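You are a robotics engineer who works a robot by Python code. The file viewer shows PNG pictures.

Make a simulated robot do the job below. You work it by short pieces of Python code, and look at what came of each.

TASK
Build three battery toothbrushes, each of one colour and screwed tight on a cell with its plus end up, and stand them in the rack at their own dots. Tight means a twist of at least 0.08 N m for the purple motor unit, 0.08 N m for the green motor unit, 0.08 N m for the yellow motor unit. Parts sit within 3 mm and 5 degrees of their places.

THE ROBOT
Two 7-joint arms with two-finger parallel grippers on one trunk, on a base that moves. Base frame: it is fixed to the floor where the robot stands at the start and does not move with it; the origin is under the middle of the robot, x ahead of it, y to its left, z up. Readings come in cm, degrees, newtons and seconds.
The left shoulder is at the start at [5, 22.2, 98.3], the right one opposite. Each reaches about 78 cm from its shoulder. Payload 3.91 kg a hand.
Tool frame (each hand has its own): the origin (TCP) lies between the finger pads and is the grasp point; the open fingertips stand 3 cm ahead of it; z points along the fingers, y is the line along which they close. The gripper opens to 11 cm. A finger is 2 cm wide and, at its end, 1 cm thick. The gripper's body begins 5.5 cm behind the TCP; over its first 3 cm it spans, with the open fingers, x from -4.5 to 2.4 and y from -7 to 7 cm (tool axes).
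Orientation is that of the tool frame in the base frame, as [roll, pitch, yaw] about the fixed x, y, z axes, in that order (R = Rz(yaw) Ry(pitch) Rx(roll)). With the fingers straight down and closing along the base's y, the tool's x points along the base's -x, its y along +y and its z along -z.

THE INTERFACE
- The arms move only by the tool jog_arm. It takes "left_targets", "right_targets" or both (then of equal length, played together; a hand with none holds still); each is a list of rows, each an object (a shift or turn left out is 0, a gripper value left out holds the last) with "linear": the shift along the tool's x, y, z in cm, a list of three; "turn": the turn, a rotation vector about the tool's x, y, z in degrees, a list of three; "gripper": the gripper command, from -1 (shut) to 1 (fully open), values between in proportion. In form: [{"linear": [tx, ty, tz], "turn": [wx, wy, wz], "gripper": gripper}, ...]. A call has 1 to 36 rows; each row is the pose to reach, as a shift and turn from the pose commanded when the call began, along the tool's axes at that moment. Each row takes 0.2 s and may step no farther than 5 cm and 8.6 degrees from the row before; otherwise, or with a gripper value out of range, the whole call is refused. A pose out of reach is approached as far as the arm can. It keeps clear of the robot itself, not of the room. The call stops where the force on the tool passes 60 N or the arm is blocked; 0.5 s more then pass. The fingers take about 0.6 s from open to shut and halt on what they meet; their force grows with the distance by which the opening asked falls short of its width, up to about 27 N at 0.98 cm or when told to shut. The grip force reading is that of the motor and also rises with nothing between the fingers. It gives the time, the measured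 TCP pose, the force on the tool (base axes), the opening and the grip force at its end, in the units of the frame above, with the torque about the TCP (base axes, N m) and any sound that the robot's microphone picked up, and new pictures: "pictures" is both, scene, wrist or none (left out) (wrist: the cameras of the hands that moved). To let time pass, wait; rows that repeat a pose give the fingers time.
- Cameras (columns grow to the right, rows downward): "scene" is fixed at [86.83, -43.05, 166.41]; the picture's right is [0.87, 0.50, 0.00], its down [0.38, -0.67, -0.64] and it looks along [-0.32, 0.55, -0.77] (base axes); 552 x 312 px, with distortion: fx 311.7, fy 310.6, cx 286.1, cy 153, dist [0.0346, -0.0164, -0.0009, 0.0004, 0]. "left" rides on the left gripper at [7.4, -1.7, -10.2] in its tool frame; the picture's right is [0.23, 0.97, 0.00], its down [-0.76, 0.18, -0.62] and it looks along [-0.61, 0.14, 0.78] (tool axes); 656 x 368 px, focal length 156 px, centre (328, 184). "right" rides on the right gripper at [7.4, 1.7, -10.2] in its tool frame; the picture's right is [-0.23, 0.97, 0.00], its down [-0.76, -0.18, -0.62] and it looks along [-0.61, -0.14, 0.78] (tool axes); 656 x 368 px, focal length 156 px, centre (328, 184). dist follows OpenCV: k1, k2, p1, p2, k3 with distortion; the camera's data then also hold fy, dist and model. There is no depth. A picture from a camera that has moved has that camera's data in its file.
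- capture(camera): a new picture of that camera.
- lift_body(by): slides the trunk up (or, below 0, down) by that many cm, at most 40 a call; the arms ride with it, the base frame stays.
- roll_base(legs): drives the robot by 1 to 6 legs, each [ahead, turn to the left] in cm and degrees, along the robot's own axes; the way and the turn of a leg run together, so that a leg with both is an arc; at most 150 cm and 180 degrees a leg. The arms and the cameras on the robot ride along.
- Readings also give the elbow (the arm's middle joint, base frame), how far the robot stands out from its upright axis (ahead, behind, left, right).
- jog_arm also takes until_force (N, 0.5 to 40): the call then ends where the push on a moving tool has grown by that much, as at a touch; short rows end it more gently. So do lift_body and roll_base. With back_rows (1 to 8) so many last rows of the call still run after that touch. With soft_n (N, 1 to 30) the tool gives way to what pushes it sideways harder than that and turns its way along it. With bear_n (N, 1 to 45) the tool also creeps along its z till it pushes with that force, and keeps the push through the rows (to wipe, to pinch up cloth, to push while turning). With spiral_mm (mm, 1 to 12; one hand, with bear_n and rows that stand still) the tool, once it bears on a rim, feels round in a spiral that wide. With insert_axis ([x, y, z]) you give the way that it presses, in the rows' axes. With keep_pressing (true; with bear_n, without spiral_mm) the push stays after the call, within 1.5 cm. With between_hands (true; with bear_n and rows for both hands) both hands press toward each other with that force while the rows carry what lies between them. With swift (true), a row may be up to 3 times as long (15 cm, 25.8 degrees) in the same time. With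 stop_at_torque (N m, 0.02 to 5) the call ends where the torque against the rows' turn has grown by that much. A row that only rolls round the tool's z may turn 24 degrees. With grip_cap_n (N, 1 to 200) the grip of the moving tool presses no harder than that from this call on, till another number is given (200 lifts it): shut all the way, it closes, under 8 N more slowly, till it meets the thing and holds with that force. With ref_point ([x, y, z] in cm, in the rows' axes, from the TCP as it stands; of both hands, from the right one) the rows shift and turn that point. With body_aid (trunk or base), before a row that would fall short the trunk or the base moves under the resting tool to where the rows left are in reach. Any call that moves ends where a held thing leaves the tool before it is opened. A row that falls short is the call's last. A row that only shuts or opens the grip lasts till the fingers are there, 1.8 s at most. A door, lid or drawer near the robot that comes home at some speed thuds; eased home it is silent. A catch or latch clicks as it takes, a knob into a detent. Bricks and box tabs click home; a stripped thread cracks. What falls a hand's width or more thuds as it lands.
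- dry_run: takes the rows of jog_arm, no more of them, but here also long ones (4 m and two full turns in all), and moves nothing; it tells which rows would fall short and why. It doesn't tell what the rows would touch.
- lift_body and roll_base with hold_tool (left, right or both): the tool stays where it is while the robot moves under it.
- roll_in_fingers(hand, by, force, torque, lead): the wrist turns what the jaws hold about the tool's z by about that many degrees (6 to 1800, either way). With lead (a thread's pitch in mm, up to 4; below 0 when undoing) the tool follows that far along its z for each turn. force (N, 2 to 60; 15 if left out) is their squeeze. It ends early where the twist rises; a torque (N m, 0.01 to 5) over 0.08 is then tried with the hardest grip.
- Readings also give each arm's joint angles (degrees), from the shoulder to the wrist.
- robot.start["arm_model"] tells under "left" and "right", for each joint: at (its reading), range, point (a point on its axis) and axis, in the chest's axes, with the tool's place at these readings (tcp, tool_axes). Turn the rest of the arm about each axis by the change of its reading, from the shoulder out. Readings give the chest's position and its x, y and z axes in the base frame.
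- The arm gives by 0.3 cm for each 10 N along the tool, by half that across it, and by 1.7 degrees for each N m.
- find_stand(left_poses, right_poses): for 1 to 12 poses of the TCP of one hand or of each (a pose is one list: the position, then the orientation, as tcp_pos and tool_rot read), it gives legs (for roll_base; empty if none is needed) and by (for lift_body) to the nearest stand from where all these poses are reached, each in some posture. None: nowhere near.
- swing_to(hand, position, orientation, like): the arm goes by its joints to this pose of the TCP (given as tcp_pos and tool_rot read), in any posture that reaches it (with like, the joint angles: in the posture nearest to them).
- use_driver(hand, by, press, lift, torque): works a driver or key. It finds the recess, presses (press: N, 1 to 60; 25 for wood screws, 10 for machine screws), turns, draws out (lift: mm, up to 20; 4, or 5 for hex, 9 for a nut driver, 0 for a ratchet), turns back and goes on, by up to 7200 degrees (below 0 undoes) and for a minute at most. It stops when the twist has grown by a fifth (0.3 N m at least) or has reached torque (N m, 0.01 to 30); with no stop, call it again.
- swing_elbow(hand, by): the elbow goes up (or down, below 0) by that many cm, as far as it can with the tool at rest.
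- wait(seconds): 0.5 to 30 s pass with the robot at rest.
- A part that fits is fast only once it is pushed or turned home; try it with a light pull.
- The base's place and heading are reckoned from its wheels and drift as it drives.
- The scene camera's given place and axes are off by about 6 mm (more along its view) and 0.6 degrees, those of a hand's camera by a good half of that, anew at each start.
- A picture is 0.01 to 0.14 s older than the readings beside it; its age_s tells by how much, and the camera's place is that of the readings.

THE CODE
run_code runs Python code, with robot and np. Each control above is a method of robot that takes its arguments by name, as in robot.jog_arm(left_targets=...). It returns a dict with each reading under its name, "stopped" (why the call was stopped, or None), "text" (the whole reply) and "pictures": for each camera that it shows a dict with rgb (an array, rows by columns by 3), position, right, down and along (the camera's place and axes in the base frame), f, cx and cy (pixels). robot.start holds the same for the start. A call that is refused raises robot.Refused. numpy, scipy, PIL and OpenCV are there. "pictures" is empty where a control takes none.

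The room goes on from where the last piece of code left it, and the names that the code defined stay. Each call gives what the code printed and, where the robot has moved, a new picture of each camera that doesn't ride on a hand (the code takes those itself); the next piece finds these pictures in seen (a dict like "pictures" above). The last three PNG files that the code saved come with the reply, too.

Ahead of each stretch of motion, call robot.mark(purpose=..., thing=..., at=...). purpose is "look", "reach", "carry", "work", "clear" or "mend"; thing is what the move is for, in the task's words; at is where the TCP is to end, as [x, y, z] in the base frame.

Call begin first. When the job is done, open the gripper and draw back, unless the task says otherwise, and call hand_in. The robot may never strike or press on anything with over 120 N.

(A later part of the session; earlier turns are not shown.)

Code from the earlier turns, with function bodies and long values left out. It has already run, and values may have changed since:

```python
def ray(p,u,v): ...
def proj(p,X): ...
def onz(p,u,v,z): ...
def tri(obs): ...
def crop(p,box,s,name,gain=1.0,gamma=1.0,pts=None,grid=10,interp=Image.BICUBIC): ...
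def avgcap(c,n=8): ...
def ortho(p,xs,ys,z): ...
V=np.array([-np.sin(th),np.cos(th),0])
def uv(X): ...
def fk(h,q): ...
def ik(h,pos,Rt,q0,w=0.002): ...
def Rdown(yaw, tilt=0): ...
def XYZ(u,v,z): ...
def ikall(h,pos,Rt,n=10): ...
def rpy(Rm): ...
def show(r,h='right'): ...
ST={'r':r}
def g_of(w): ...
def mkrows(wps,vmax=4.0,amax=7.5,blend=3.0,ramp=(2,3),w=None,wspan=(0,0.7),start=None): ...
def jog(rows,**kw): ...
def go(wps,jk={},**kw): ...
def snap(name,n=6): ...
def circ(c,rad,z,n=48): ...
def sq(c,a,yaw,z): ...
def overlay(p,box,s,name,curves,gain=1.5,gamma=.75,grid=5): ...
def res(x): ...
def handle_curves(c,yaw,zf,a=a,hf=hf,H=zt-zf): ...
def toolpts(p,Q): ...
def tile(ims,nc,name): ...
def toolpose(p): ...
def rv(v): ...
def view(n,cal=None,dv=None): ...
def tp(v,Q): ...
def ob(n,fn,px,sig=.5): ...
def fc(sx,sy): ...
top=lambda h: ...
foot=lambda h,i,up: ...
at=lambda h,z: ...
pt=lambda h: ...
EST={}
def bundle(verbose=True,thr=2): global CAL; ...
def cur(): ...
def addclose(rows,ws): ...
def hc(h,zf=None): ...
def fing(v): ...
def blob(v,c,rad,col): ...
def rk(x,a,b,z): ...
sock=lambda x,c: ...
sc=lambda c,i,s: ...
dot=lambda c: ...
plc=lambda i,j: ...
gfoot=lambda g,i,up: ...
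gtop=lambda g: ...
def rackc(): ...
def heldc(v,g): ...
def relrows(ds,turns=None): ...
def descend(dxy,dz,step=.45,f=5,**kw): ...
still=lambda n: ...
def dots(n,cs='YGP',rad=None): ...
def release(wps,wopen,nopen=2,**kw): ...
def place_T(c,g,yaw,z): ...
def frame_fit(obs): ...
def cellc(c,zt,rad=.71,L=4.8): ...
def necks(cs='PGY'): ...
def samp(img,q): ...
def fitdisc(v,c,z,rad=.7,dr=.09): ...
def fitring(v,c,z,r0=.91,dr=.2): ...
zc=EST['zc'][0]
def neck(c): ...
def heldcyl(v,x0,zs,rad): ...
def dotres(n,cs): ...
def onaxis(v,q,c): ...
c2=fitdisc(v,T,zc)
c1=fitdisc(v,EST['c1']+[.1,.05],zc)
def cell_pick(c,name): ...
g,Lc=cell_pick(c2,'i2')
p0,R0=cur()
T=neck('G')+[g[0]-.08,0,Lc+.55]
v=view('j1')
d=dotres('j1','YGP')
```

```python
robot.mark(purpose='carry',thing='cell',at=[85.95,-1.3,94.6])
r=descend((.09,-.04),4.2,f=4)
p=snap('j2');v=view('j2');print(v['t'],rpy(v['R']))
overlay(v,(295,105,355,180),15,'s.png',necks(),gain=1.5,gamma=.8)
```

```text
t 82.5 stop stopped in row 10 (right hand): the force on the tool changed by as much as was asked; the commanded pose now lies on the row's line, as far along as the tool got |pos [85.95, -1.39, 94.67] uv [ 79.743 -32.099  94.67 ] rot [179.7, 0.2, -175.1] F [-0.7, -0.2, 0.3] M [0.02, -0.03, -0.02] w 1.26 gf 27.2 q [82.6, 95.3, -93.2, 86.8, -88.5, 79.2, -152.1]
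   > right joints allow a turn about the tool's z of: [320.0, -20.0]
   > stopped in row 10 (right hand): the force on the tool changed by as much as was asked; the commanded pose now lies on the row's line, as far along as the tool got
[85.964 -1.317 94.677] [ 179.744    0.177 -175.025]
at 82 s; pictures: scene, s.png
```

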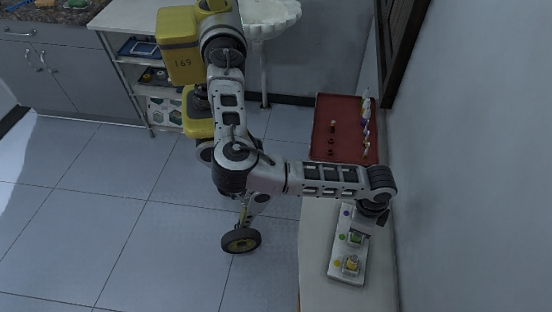

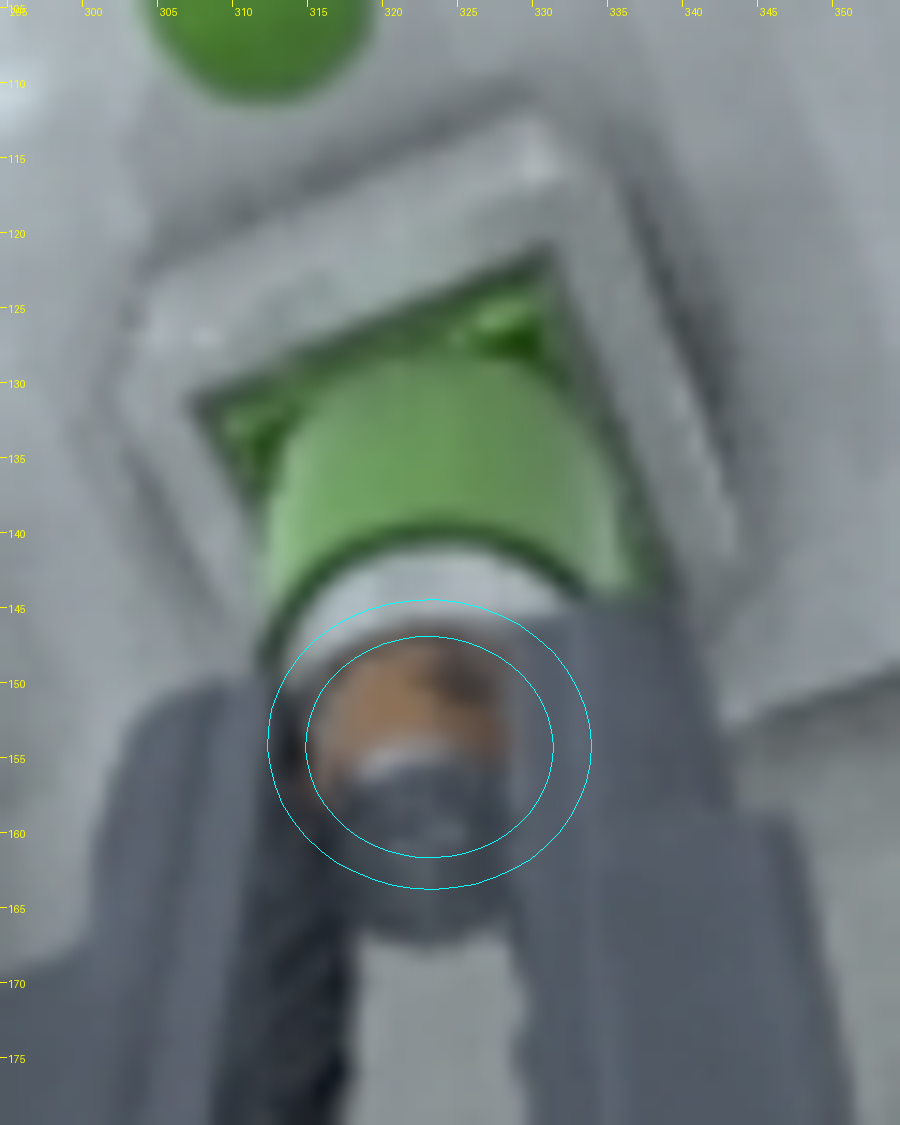

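```python
p0,R0=cur()
robot.mark(purpose='clear',thing='cell',at=list(p0+[0,0,2.5]))
r=release([(p0+[0,0,2.5],R0)],3.0,ramp=(1,0))
p=snap('j3',3)
p0,R0=cur()
T=np.r_[62.87,33.93,93.4]
robot.mark(purpose='reach',thing='cell',at=list(T))
r=go([((p0+T)/2+[-2,-1,4],Rdown(7)),(T+[0,0,2],Rdown(8)),(T,Rdown(8))],blend=8,ramp=(1,3))
p=snap('k1');v=view('k1');print(v['t'],rpy(v['R']))
c1=fitdisc(v,T,zc);print(c1)
assert np.linalg.norm(c1[:2]-T[:2])<.35
g,Lc=cell_pick(c1,'k2')
assert 1.1<ST['r']['right_gripper_width']<1.5
p0,R0=cur()
T=neck('P')+[g[0]-.03,0,Lc+.55]
robot.mark(purpose='carry',thing='cell',at=list(T))
r=go([(p0+[0,0,9.5],R0),(T+[-.5,1,2],Rdown(8)),(T,Rdown(8))],blend=3)
p=snap('l1');v=view('l1');print(v['t'],rpy(v['R']))
overlay(v,(295,105,355,180),15,'s.png',necks()+heldcyl(v,g[0],[g[2],Lc],.71),gain=1.5,gamma=.8)
crop(v,(295,105,355,180),15,'r.png',gain=1.5,gamma=.8,grid=5)
crop(v,(190,75,360,190),7,'l.png',gain=1.5,gamma=.8,grid=5)
d=dotres('l1','YGP')
print('tip',tp(v,[g[0],0,Lc]),neck('P'))
```

```text
t 84.0 stop None |pos [85.84, -1.28, 97.1] uv [ 79.68  -31.957  97.1  ] rot [179.7, 0.3, -175.1] F [0.1, -0.2, -0.5] M [0.0, -0.01, 0.02] w 3.0 gf 0.1 q [84.0, 96.2, -89.7, 87.9, -89.0, 83.9, -151.7]
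   > right joints allow a turn about the tool's z of: [320.0, -20.0]
t 86.9 stop None |pos [62.92, 33.79, 93.44] uv [70.85   8.997 93.44 ] rot [179.9, -0.3, -172.1] F [-0.3, 0.8, -0.9] M [-0.01, -0.03, 0.0] w 3.0 gf 0.0 q [81.7, 47.5, -92.2, 116.8, -98.6, 85.0, -76.5]
   > right joints allow a turn about the tool's z of: [250.0, -90.0]
[62.891 33.844 93.444] [ 179.906   -0.338 -172.111]
[62.877 33.993  0.723]
t 88.7 stop None |pos [62.99, 33.92, 91.0] uv [70.962  9.093 91.   ] rot [-180.0, -0.4, -172.1] F [-0.4, -0.7, -0.9] M [-0.05, -0.04, -0.01] w 1.28 gf 27.0 q [79.0, 46.6, -93.7, 115.1, -101.6, 82.6, -76.9]
   > right joints allow a turn about the tool's z of: [250.0, -90.0]
in tool [0.05  0.072 1.82 ] [62.957 33.961 91.004] [ 179.981   -0.361 -172.109]
t 91.9 stop None |pos [84.11, 6.0, 98.75] uv [ 80.674 -24.541  98.75 ] rot [-180.0, 0.3, -172.0] F [0.3, 0.0, -1.1] M [0.01, 0.0, 0.0] w 1.29 gf 27.2 q [80.7, 90.7, -82.0, 95.9, -90.2, 88.4, -141.2]
   > right joints allow a turn about the tool's z of: [310.0, -30.0]
[84.11   6.005 98.754] [ 179.997    0.254 -172.02 ]
dot Y [ 0.03 -0.04]
dot G [ 0.   -0.04]
dot P [ 0.02 -0.05]
tip [[84.09   6.002 92.15 ]] [84.198  5.981 91.34 ]
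at 92 s; pictures: scene, s.png, r.png, l.png
```

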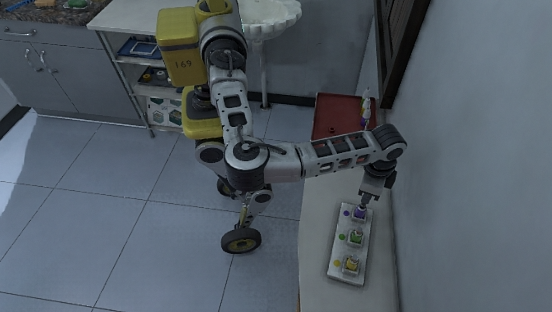

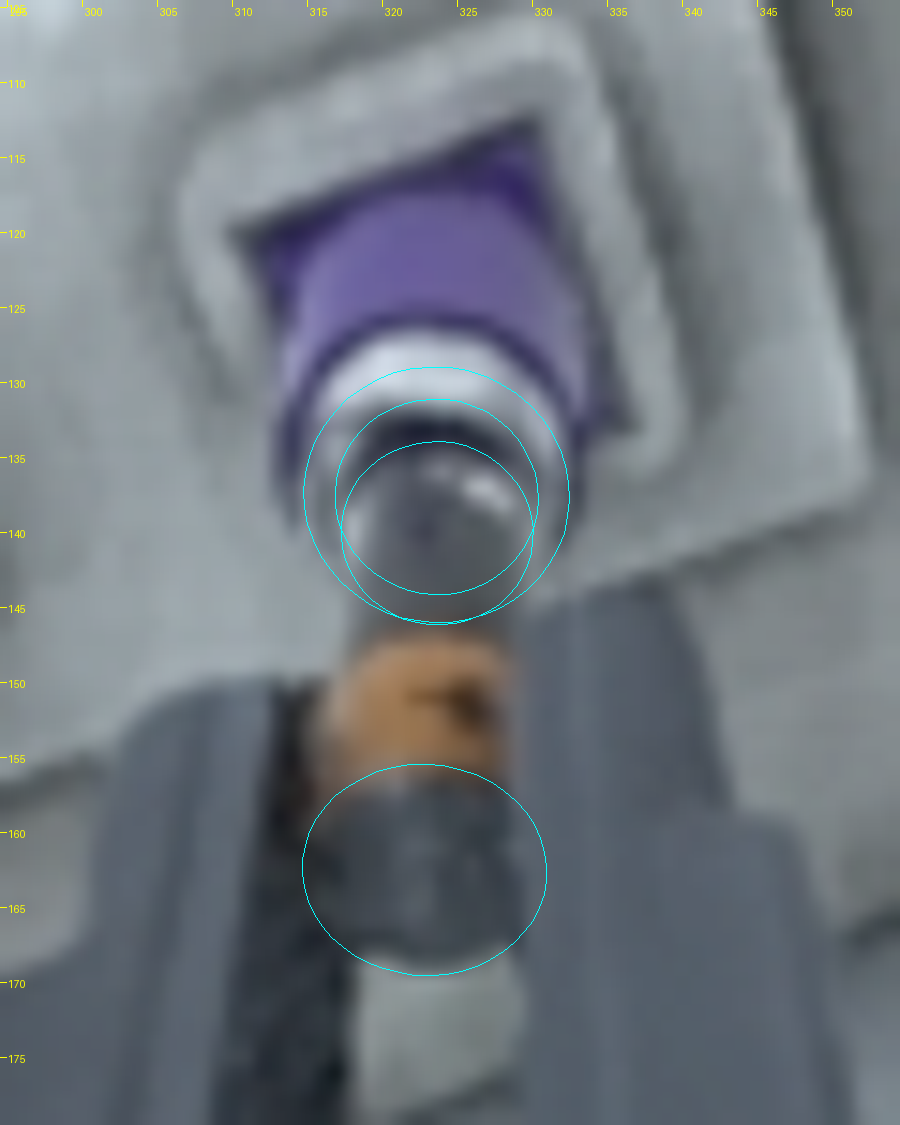

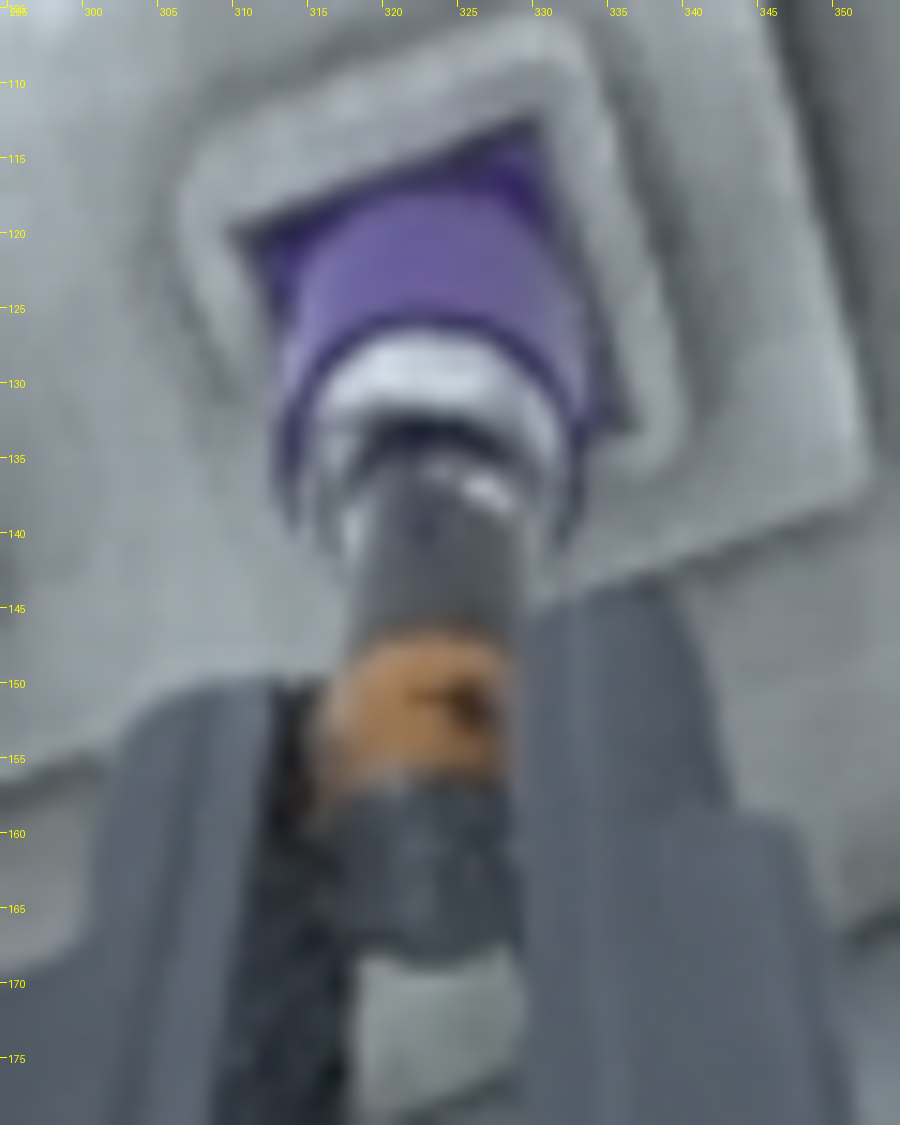

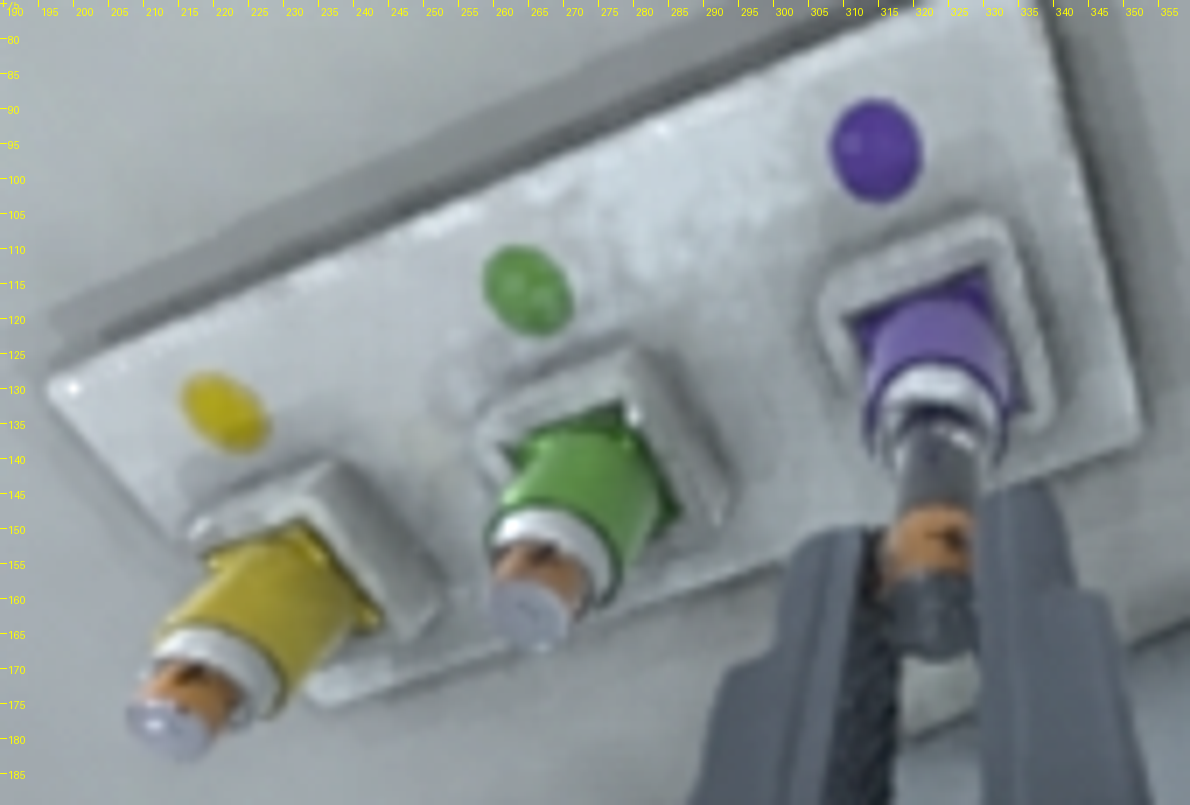

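```python
robot.mark(purpose='carry',thing='cell',at=[84.18,5.95,94.45])
r=descend((.07,-.07),4.35,f=4)
p=snap('l2');v=view('l2');print(v['t'],rpy(v['R']))
overlay(v,(295,105,355,180),15,'s.png',necks(),gain=1.5,gamma=.8)
# motor unit outline, from earlier pictures
mG=np.array([67.74,52.72])
def motorc(c,z0=84.41,prof=[(0,1.2),(3.7,1.2),(5.7,1.2),(7.45,.55),(7.45,.15),(8.7,.15)]): return [circ(c,rr,z0+z) for z,rr in prof]
vv=view('e1');X=onz(vv,315.3,192.5,93.12);Xn=onz(vv,316,186,91.87);print(X,uv(X),Xn)
mP=(X[:2]+Xn[:2])/2;mY=(mP+mG)/2;print(mP,mY)
overlay(view('a2'),(440,150,590,245),9,'r.png',motorc(mG)+motorc(mY),gain=1.5,gamma=.8)
overlay(view('e1'),(290,105,430,205),9,'l.png',motorc(mG)+motorc(mY)+motorc(mP),gain=1.5,gamma=.8)
```

```text
t 94.7 stop stopped in row 10 (right hand): the force on the tool changed by as much as was asked; the commanded pose now lies on the row's line, as far along as the tool got |pos [84.25, 5.91, 94.57] uv [ 80.772 -24.675  94.57 ] rot [-180.0, 0.3, -172.1] F [-0.2, 0.0, -0.8] M [0.0, 0.07, 0.02] w 1.29 gf 26.5 q [76.0, 89.9, -85.0, 94.9, -90.9, 80.8, -141.4]
   > right joints allow a turn about the tool's z of: [310.0, -30.0]
   > stopped in row 10 (right hand): the force on the tool changed by as much as was asked; the commanded pose now lies on the row's line, as far along as the tool got
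[84.265  5.963 94.553] [-179.996    0.169 -172.092]
[71.586 42.831 93.12 ] [82.181 14.332 93.12 ] [71.646 42.837 91.87 ]
[71.616 42.834] [69.678 47.777]
at 95 s; pictures: scene, s.png, r.png, l.png
```

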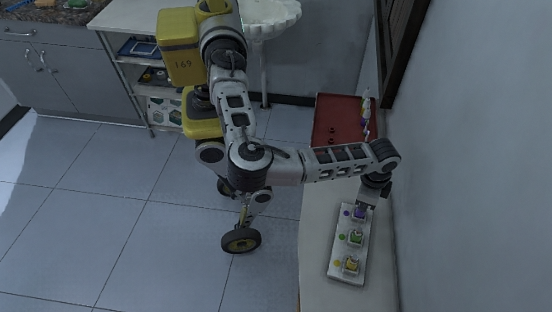

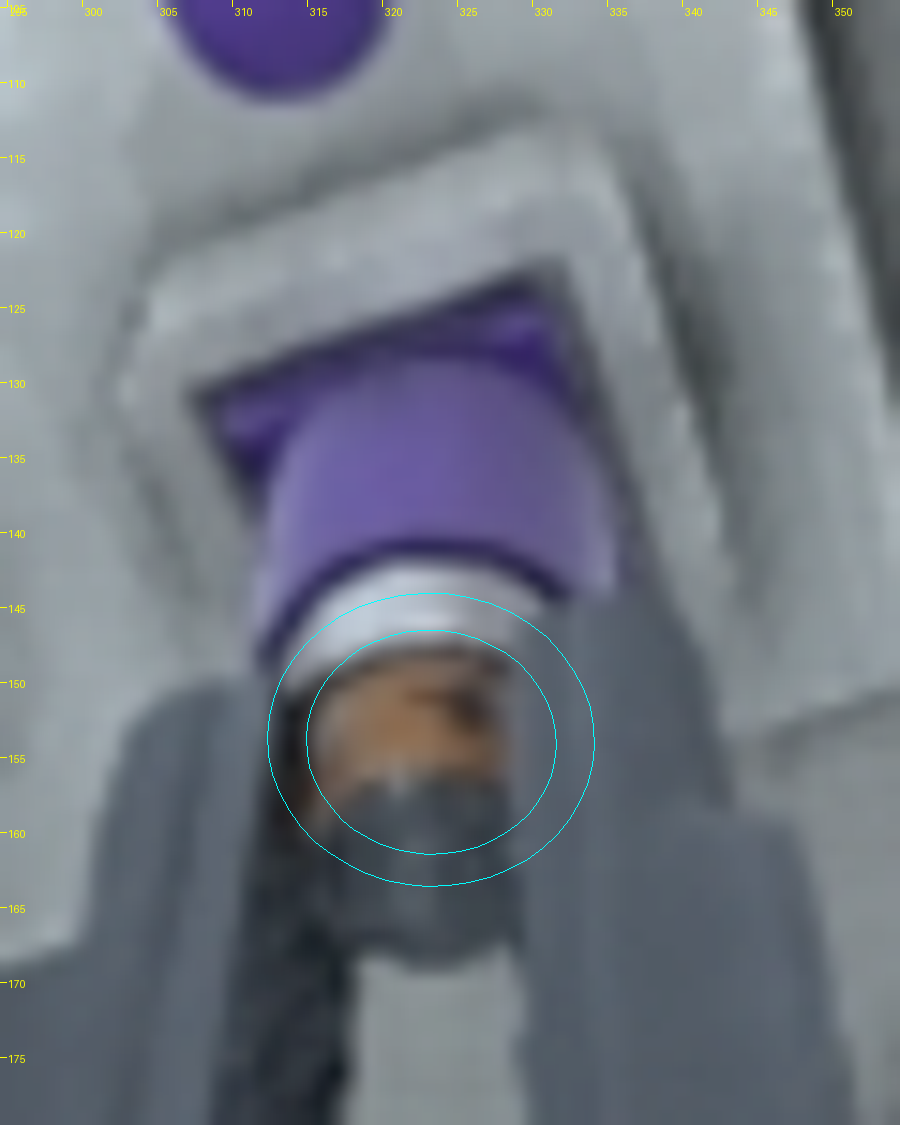

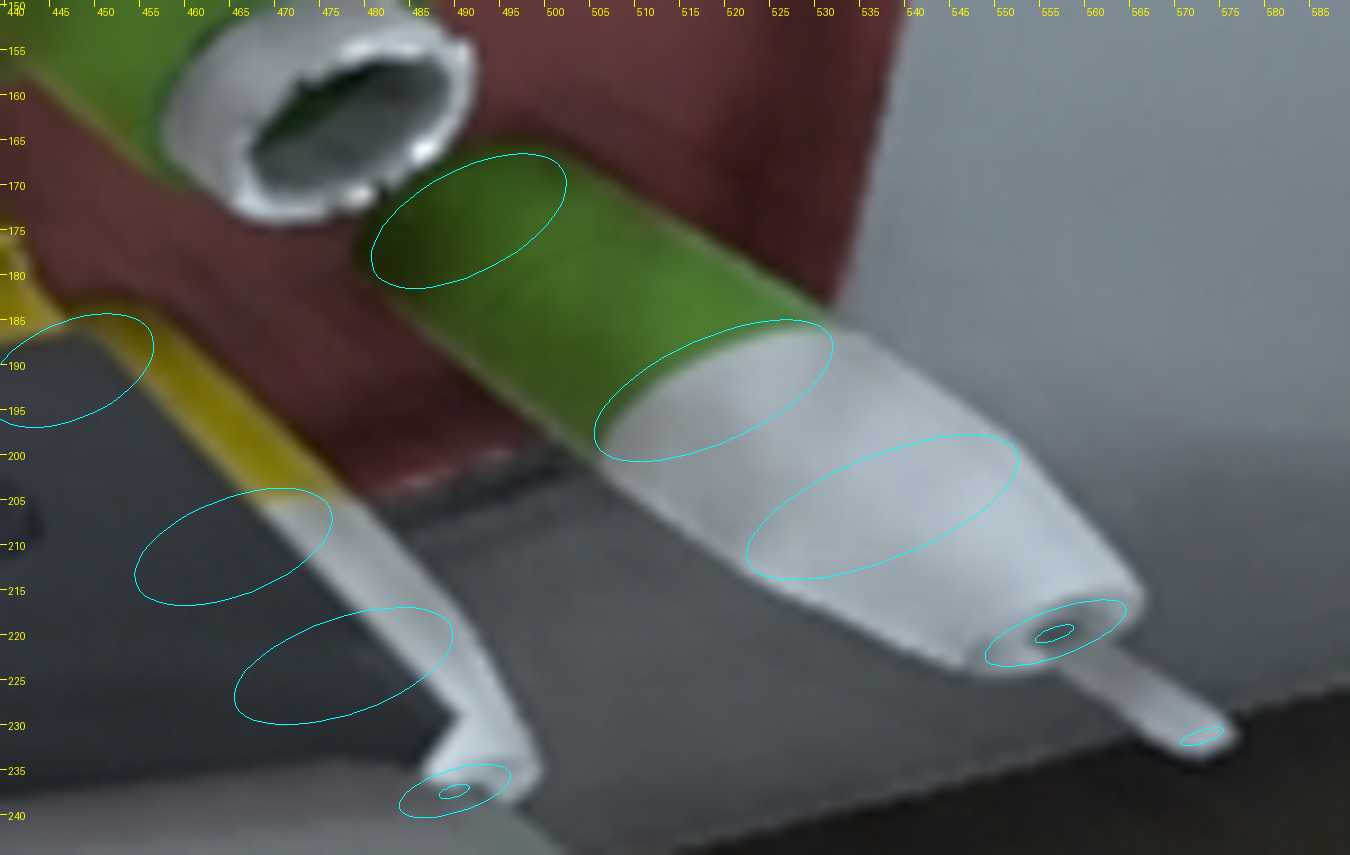

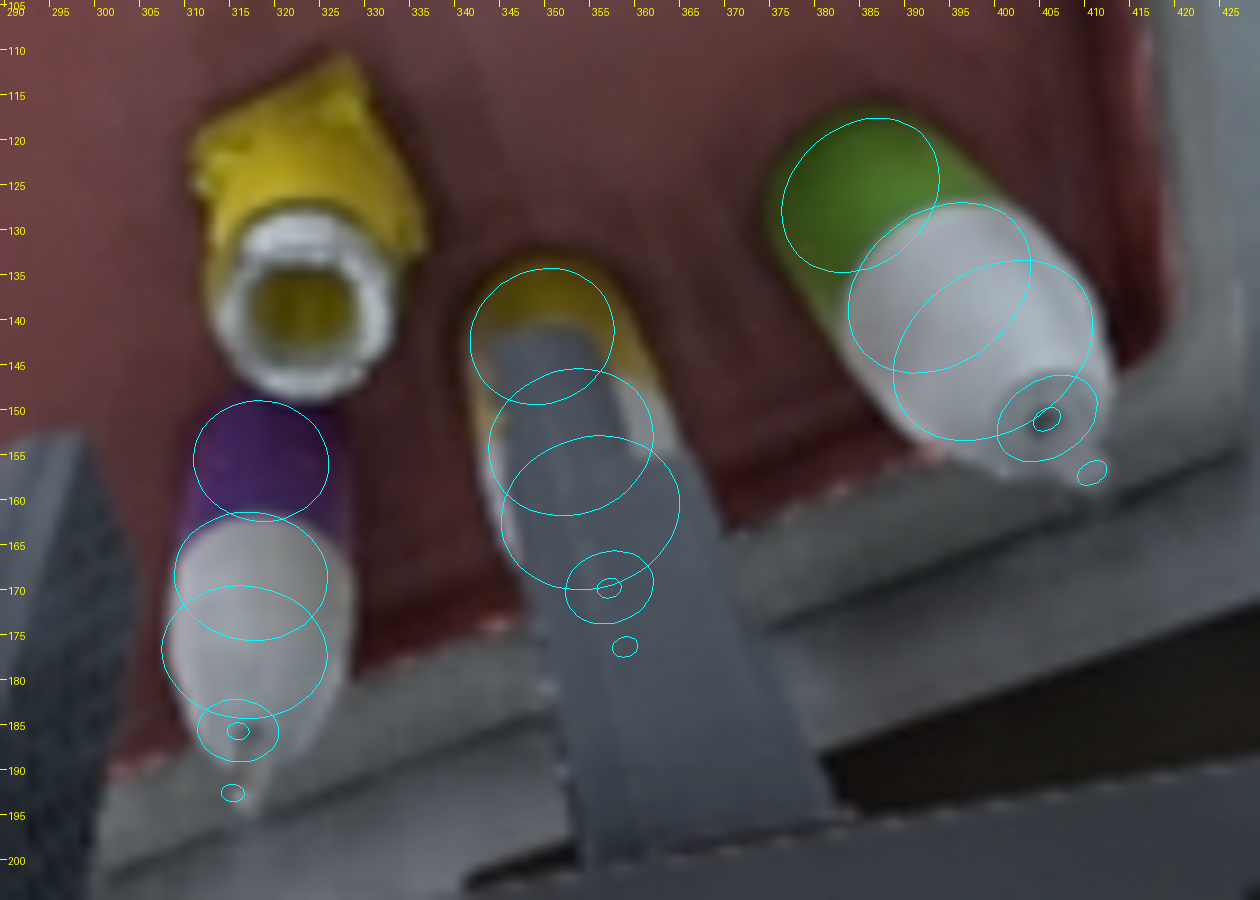

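```python
def ontoolx(v,q,x=1.0):
    o,d=ray(v,*q);o=v['R'].T@(o-v['t']);d=v['R'].T@d;return o+d*(x-o[0])/d[0]
v=view('a2')
for q in [(344.3,141.7),(357,141.5),(361,155.5),(367.5,154.5),(375,175),(384,196)]: print(q,ontoolx(v,q)-[0,v['w']/2,0])
for q in [(298.3,152.2),(287,156),(283,171),(274.5,173.5),(262,198),(255,213)]: print(q,ontoolx(v,q)+[0,v['w']/2,0])
v=view('e1')
mP=np.array([71.57,43.02]);mY=np.array([69.66,47.88]);mG=np.array([67.73,52.72])
MP=[(0,1.33),(3.8,1.3),(5.8,1.27),(7.45,.66),(7.45,.2),(8.75,.2)]
motorc=lambda c,z0=84.41:[circ(c,rr,z0+z) for z,rr in MP]
overlay(view('e1'),(290,105,430,205),9,'l.png',motorc(mG)+motorc(mY)+motorc(mP),gain=1.5,gamma=.8)
overlay(view('c1'),(280,150,400,220),9,'r.png',motorc(mG)+motorc(mY)+motorc(mP),gain=1.5,gamma=.8)
crop(view('k1'),(0,0,656,368),2,'s.png',gain=1.4,gamma=0.8,grid=50)
```

```text
(344.3, 141.7) [1.    0.084 2.971]
(357, 141.5) [1.    1.115 2.466]
(361, 155.5) [1.    1.043 0.087]
(367.5, 154.5) [1.    1.496 0.039]
(375, 175) [ 1.     1.433 -2.443]
(384, 196) [ 1.     1.448 -4.245]
(298.3, 152.2) [ 1.    -0.003  2.919]
(287, 156) [ 1.    -1.042  2.655]
(283, 171) [ 1.    -0.851  0.184]
(274.5, 173.5) [ 1.    -1.535  0.074]
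(262, 198) [ 1.    -1.644 -2.633]
(255, 213) [ 1.    -1.649 -3.884]
at 95 s; pictures: l.png, r.png, s.png
```

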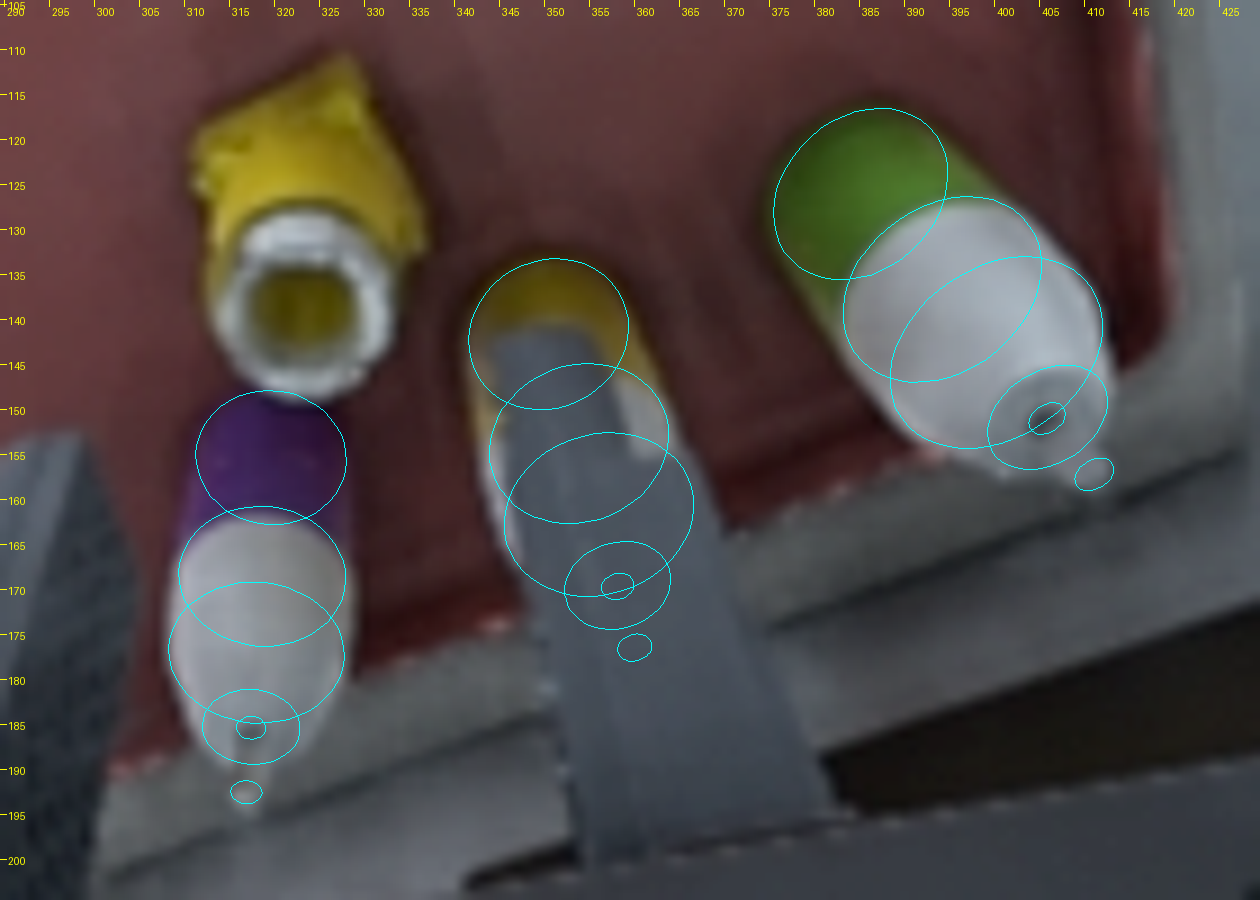

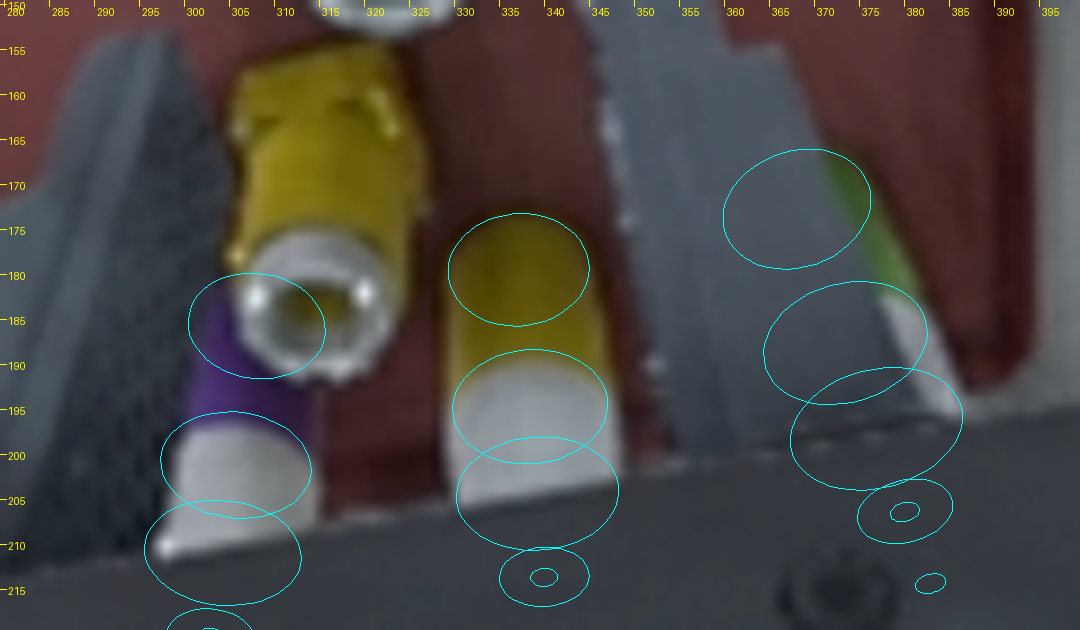

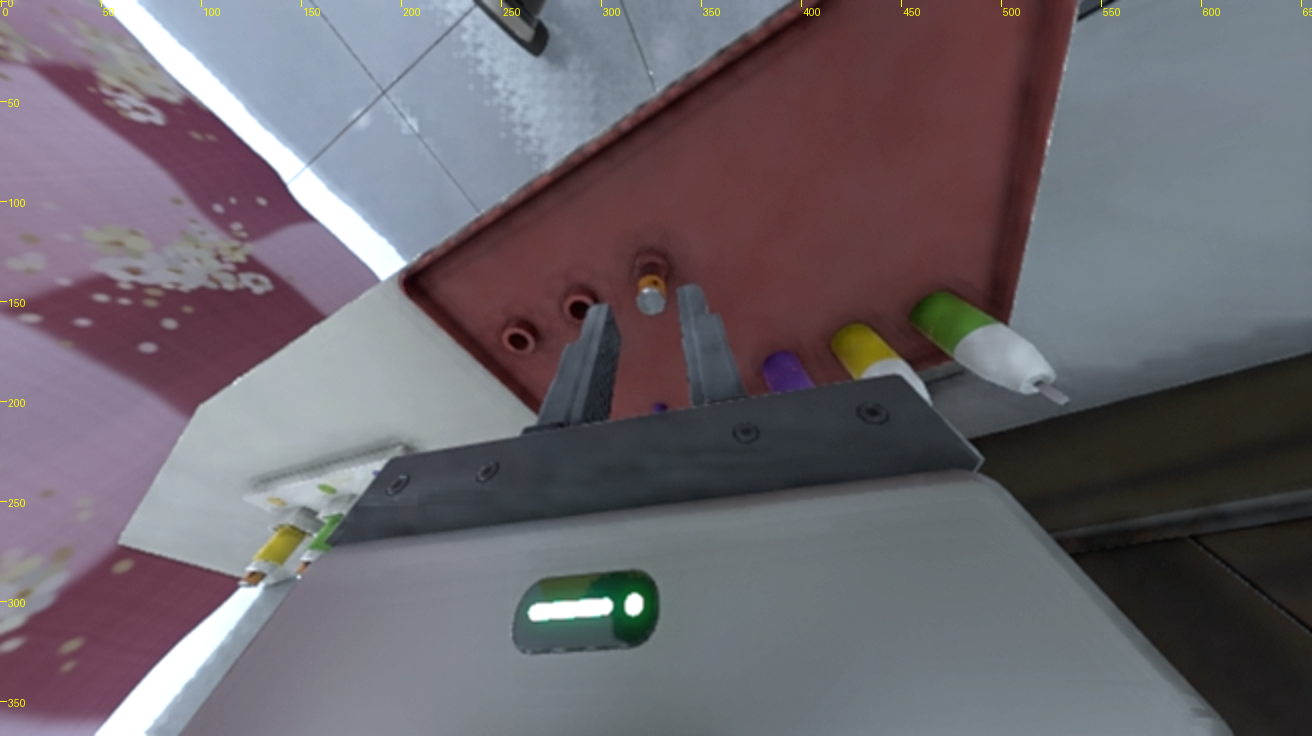

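```python
p0,R0=cur()
robot.mark(purpose='clear',thing='cell',at=list(p0+[0,0,2.5]))
r=release([(p0+[0,0,2.5],R0)],3.7,ramp=(1,0))
p=snap('l3',3)
RT=Rdown(21,15);print(RT[:,2],uv(RT[:,2]))
def mgrasp(c): return np.r_[c[:2],84.41+4.1]-1.5*RT[:,2]
T=mgrasp(mP)-7*RT[:,2];p0,R0=cur()
robot.mark(purpose='reach',thing='purple motor unit',at=list(T))
r=go([((p0+T)/2+[-1.5,-.5,3],Rdown(16,10)),(T,RT)],blend=12,ramp=(1,3));print(r['right_elbow'])
p=snap('m1');v=view('m1');print(v['t'],rpy(v['R']))
overlay(v,(250,95,430,205),8,'s.png',motorc(mG)+motorc(mY)+motorc(mP)+fing(v),gain=1.5,gamma=.8)
crop(v,(0,0,656,368),2,'l.png',gain=1.4,gamma=0.8,grid=50)
crop(view('l3'),(190,75,360,200),7,'r.png',gain=1.5,gamma=.8,grid=5)
```

```text
t 96.2 stop None |pos [84.48, 5.95, 97.1] uv [ 81.001 -24.72   97.1  ] rot [-180.0, 0.3, -172.1] F [-0.1, -0.2, 0.3] M [-0.01, 0.0, 0.0] w 3.69 gf 0.0 q [77.8, 90.4, -82.2, 95.2, -90.5, 85.4, -141.5]
   > right joints allow a turn about the tool's z of: [310.0, -30.0]
[ 0.242  0.093 -0.966] [ 0.259  0.    -0.966]
t 98.9 stop None |pos [69.18, 42.19, 96.64] uv [79.705 14.596 96.64 ] rot [-179.8, 14.9, -159.0] F [0.0, -0.4, -0.2] M [0.01, -0.01, 0.0] w 3.69 gf 0.0 q [80.5, 35.9, -84.4, 101.7, -112.5, 90.6, -94.4]
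   > right joints allow a turn about the tool's z of: [280.0, -80.0]
[71.11, 12.35, 114.53]
[69.158 42.191 96.603] [-179.789   14.887 -158.985]
at 99 s; pictures: scene, s.png, l.png, r.png
```

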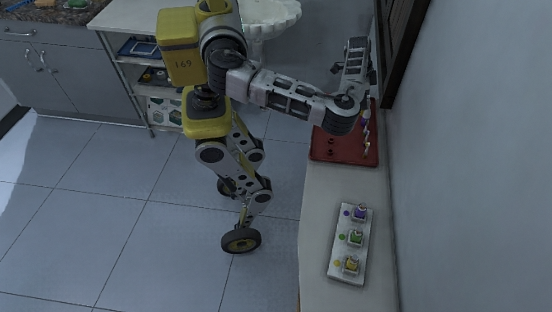

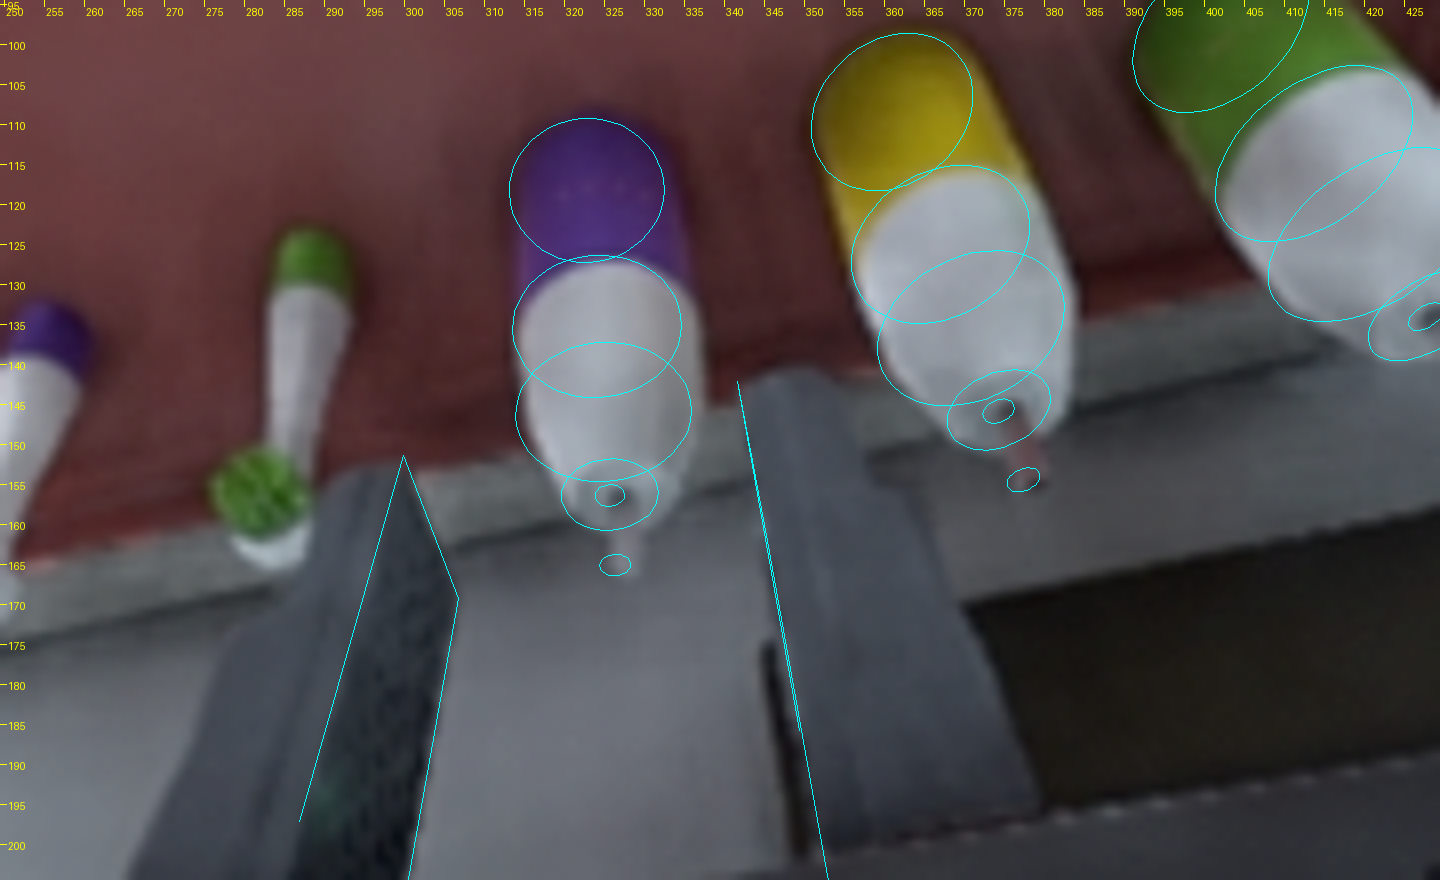

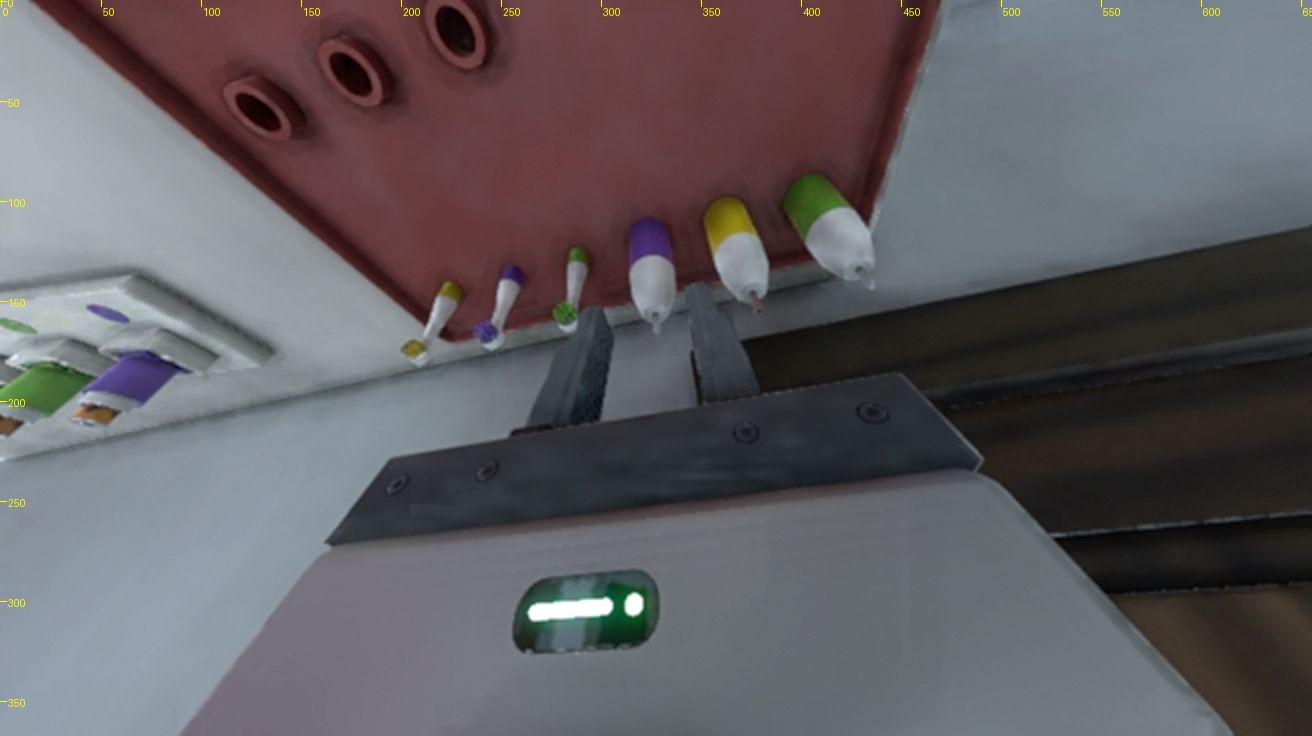

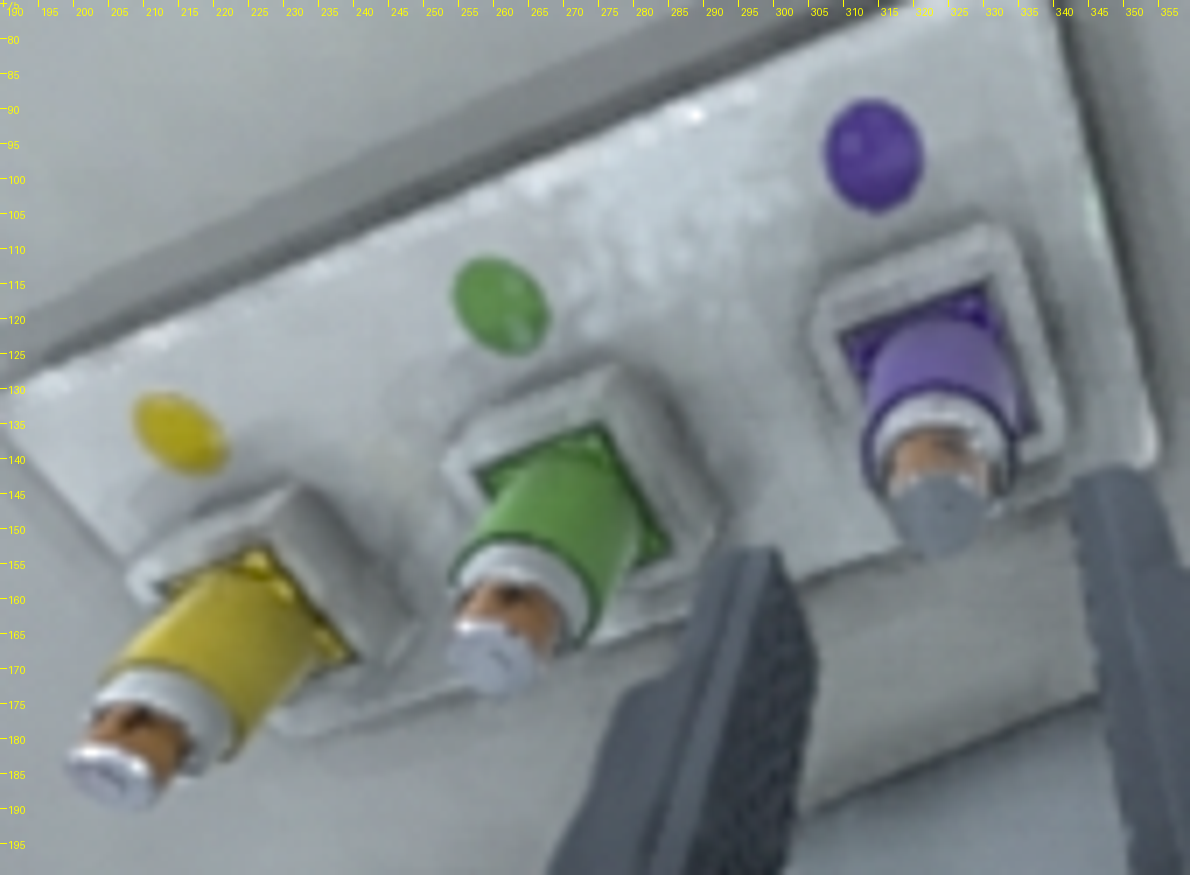

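```python
print('frame',frame_fit([('a0',(292.3,187.3)),('a1',(490,226)),('a1',(655,204)),('c2',(508,248)),('c2',(655,229)),('a2',(520,244)),('e1',(341,202.5)),('e1',(382,187.7)),('e1',(655,94)),('m1',(369.5,170)),('m1',(430,157.5)),('m1',(655,113.5))]))
mP=mP+.12*V[:2];mY=mY+.12*V[:2]
T=mgrasp(mP)
robot.mark(purpose='reach',thing='purple motor unit',at=list(T))
r=go([(T,RT)],vmax=1.2,ramp=(0,1),jk=dict(until_force=6))
p=snap('m2',3);v=view('m2');print(v['t'],rpy(v['R']))
overlay(v,(250,95,430,215),8,'s.png',motorc(mY)+motorc(mP)+fing(v),gain=1.5,gamma=.8)
```

```text
frame (array([86.336, 91.602, -0.015]), array([ 0.816,  0.613,  0.9  ,  0.414, -0.614, -0.121,  0.496, -0.189, -0.167, -0.386, -0.814,  0.034]))
t 102.0 stop None |pos [71.18, 43.05, 90.0] uv [81.88  14.682 90.   ] rot [-179.9, 14.9, -158.9] F [0.2, 0.2, -0.2] M [-0.03, 0.0, 0.0] w 3.69 gf 0.1 q [74.6, 34.0, -87.9, 93.5, -118.1, 82.1, -97.8]
   > right joints allow a turn about the tool's z of: [300.0, -80.0]
[71.314 43.053 90.033] [-179.851   14.858 -158.929]
at 102 s; pictures: scene, s.png
```

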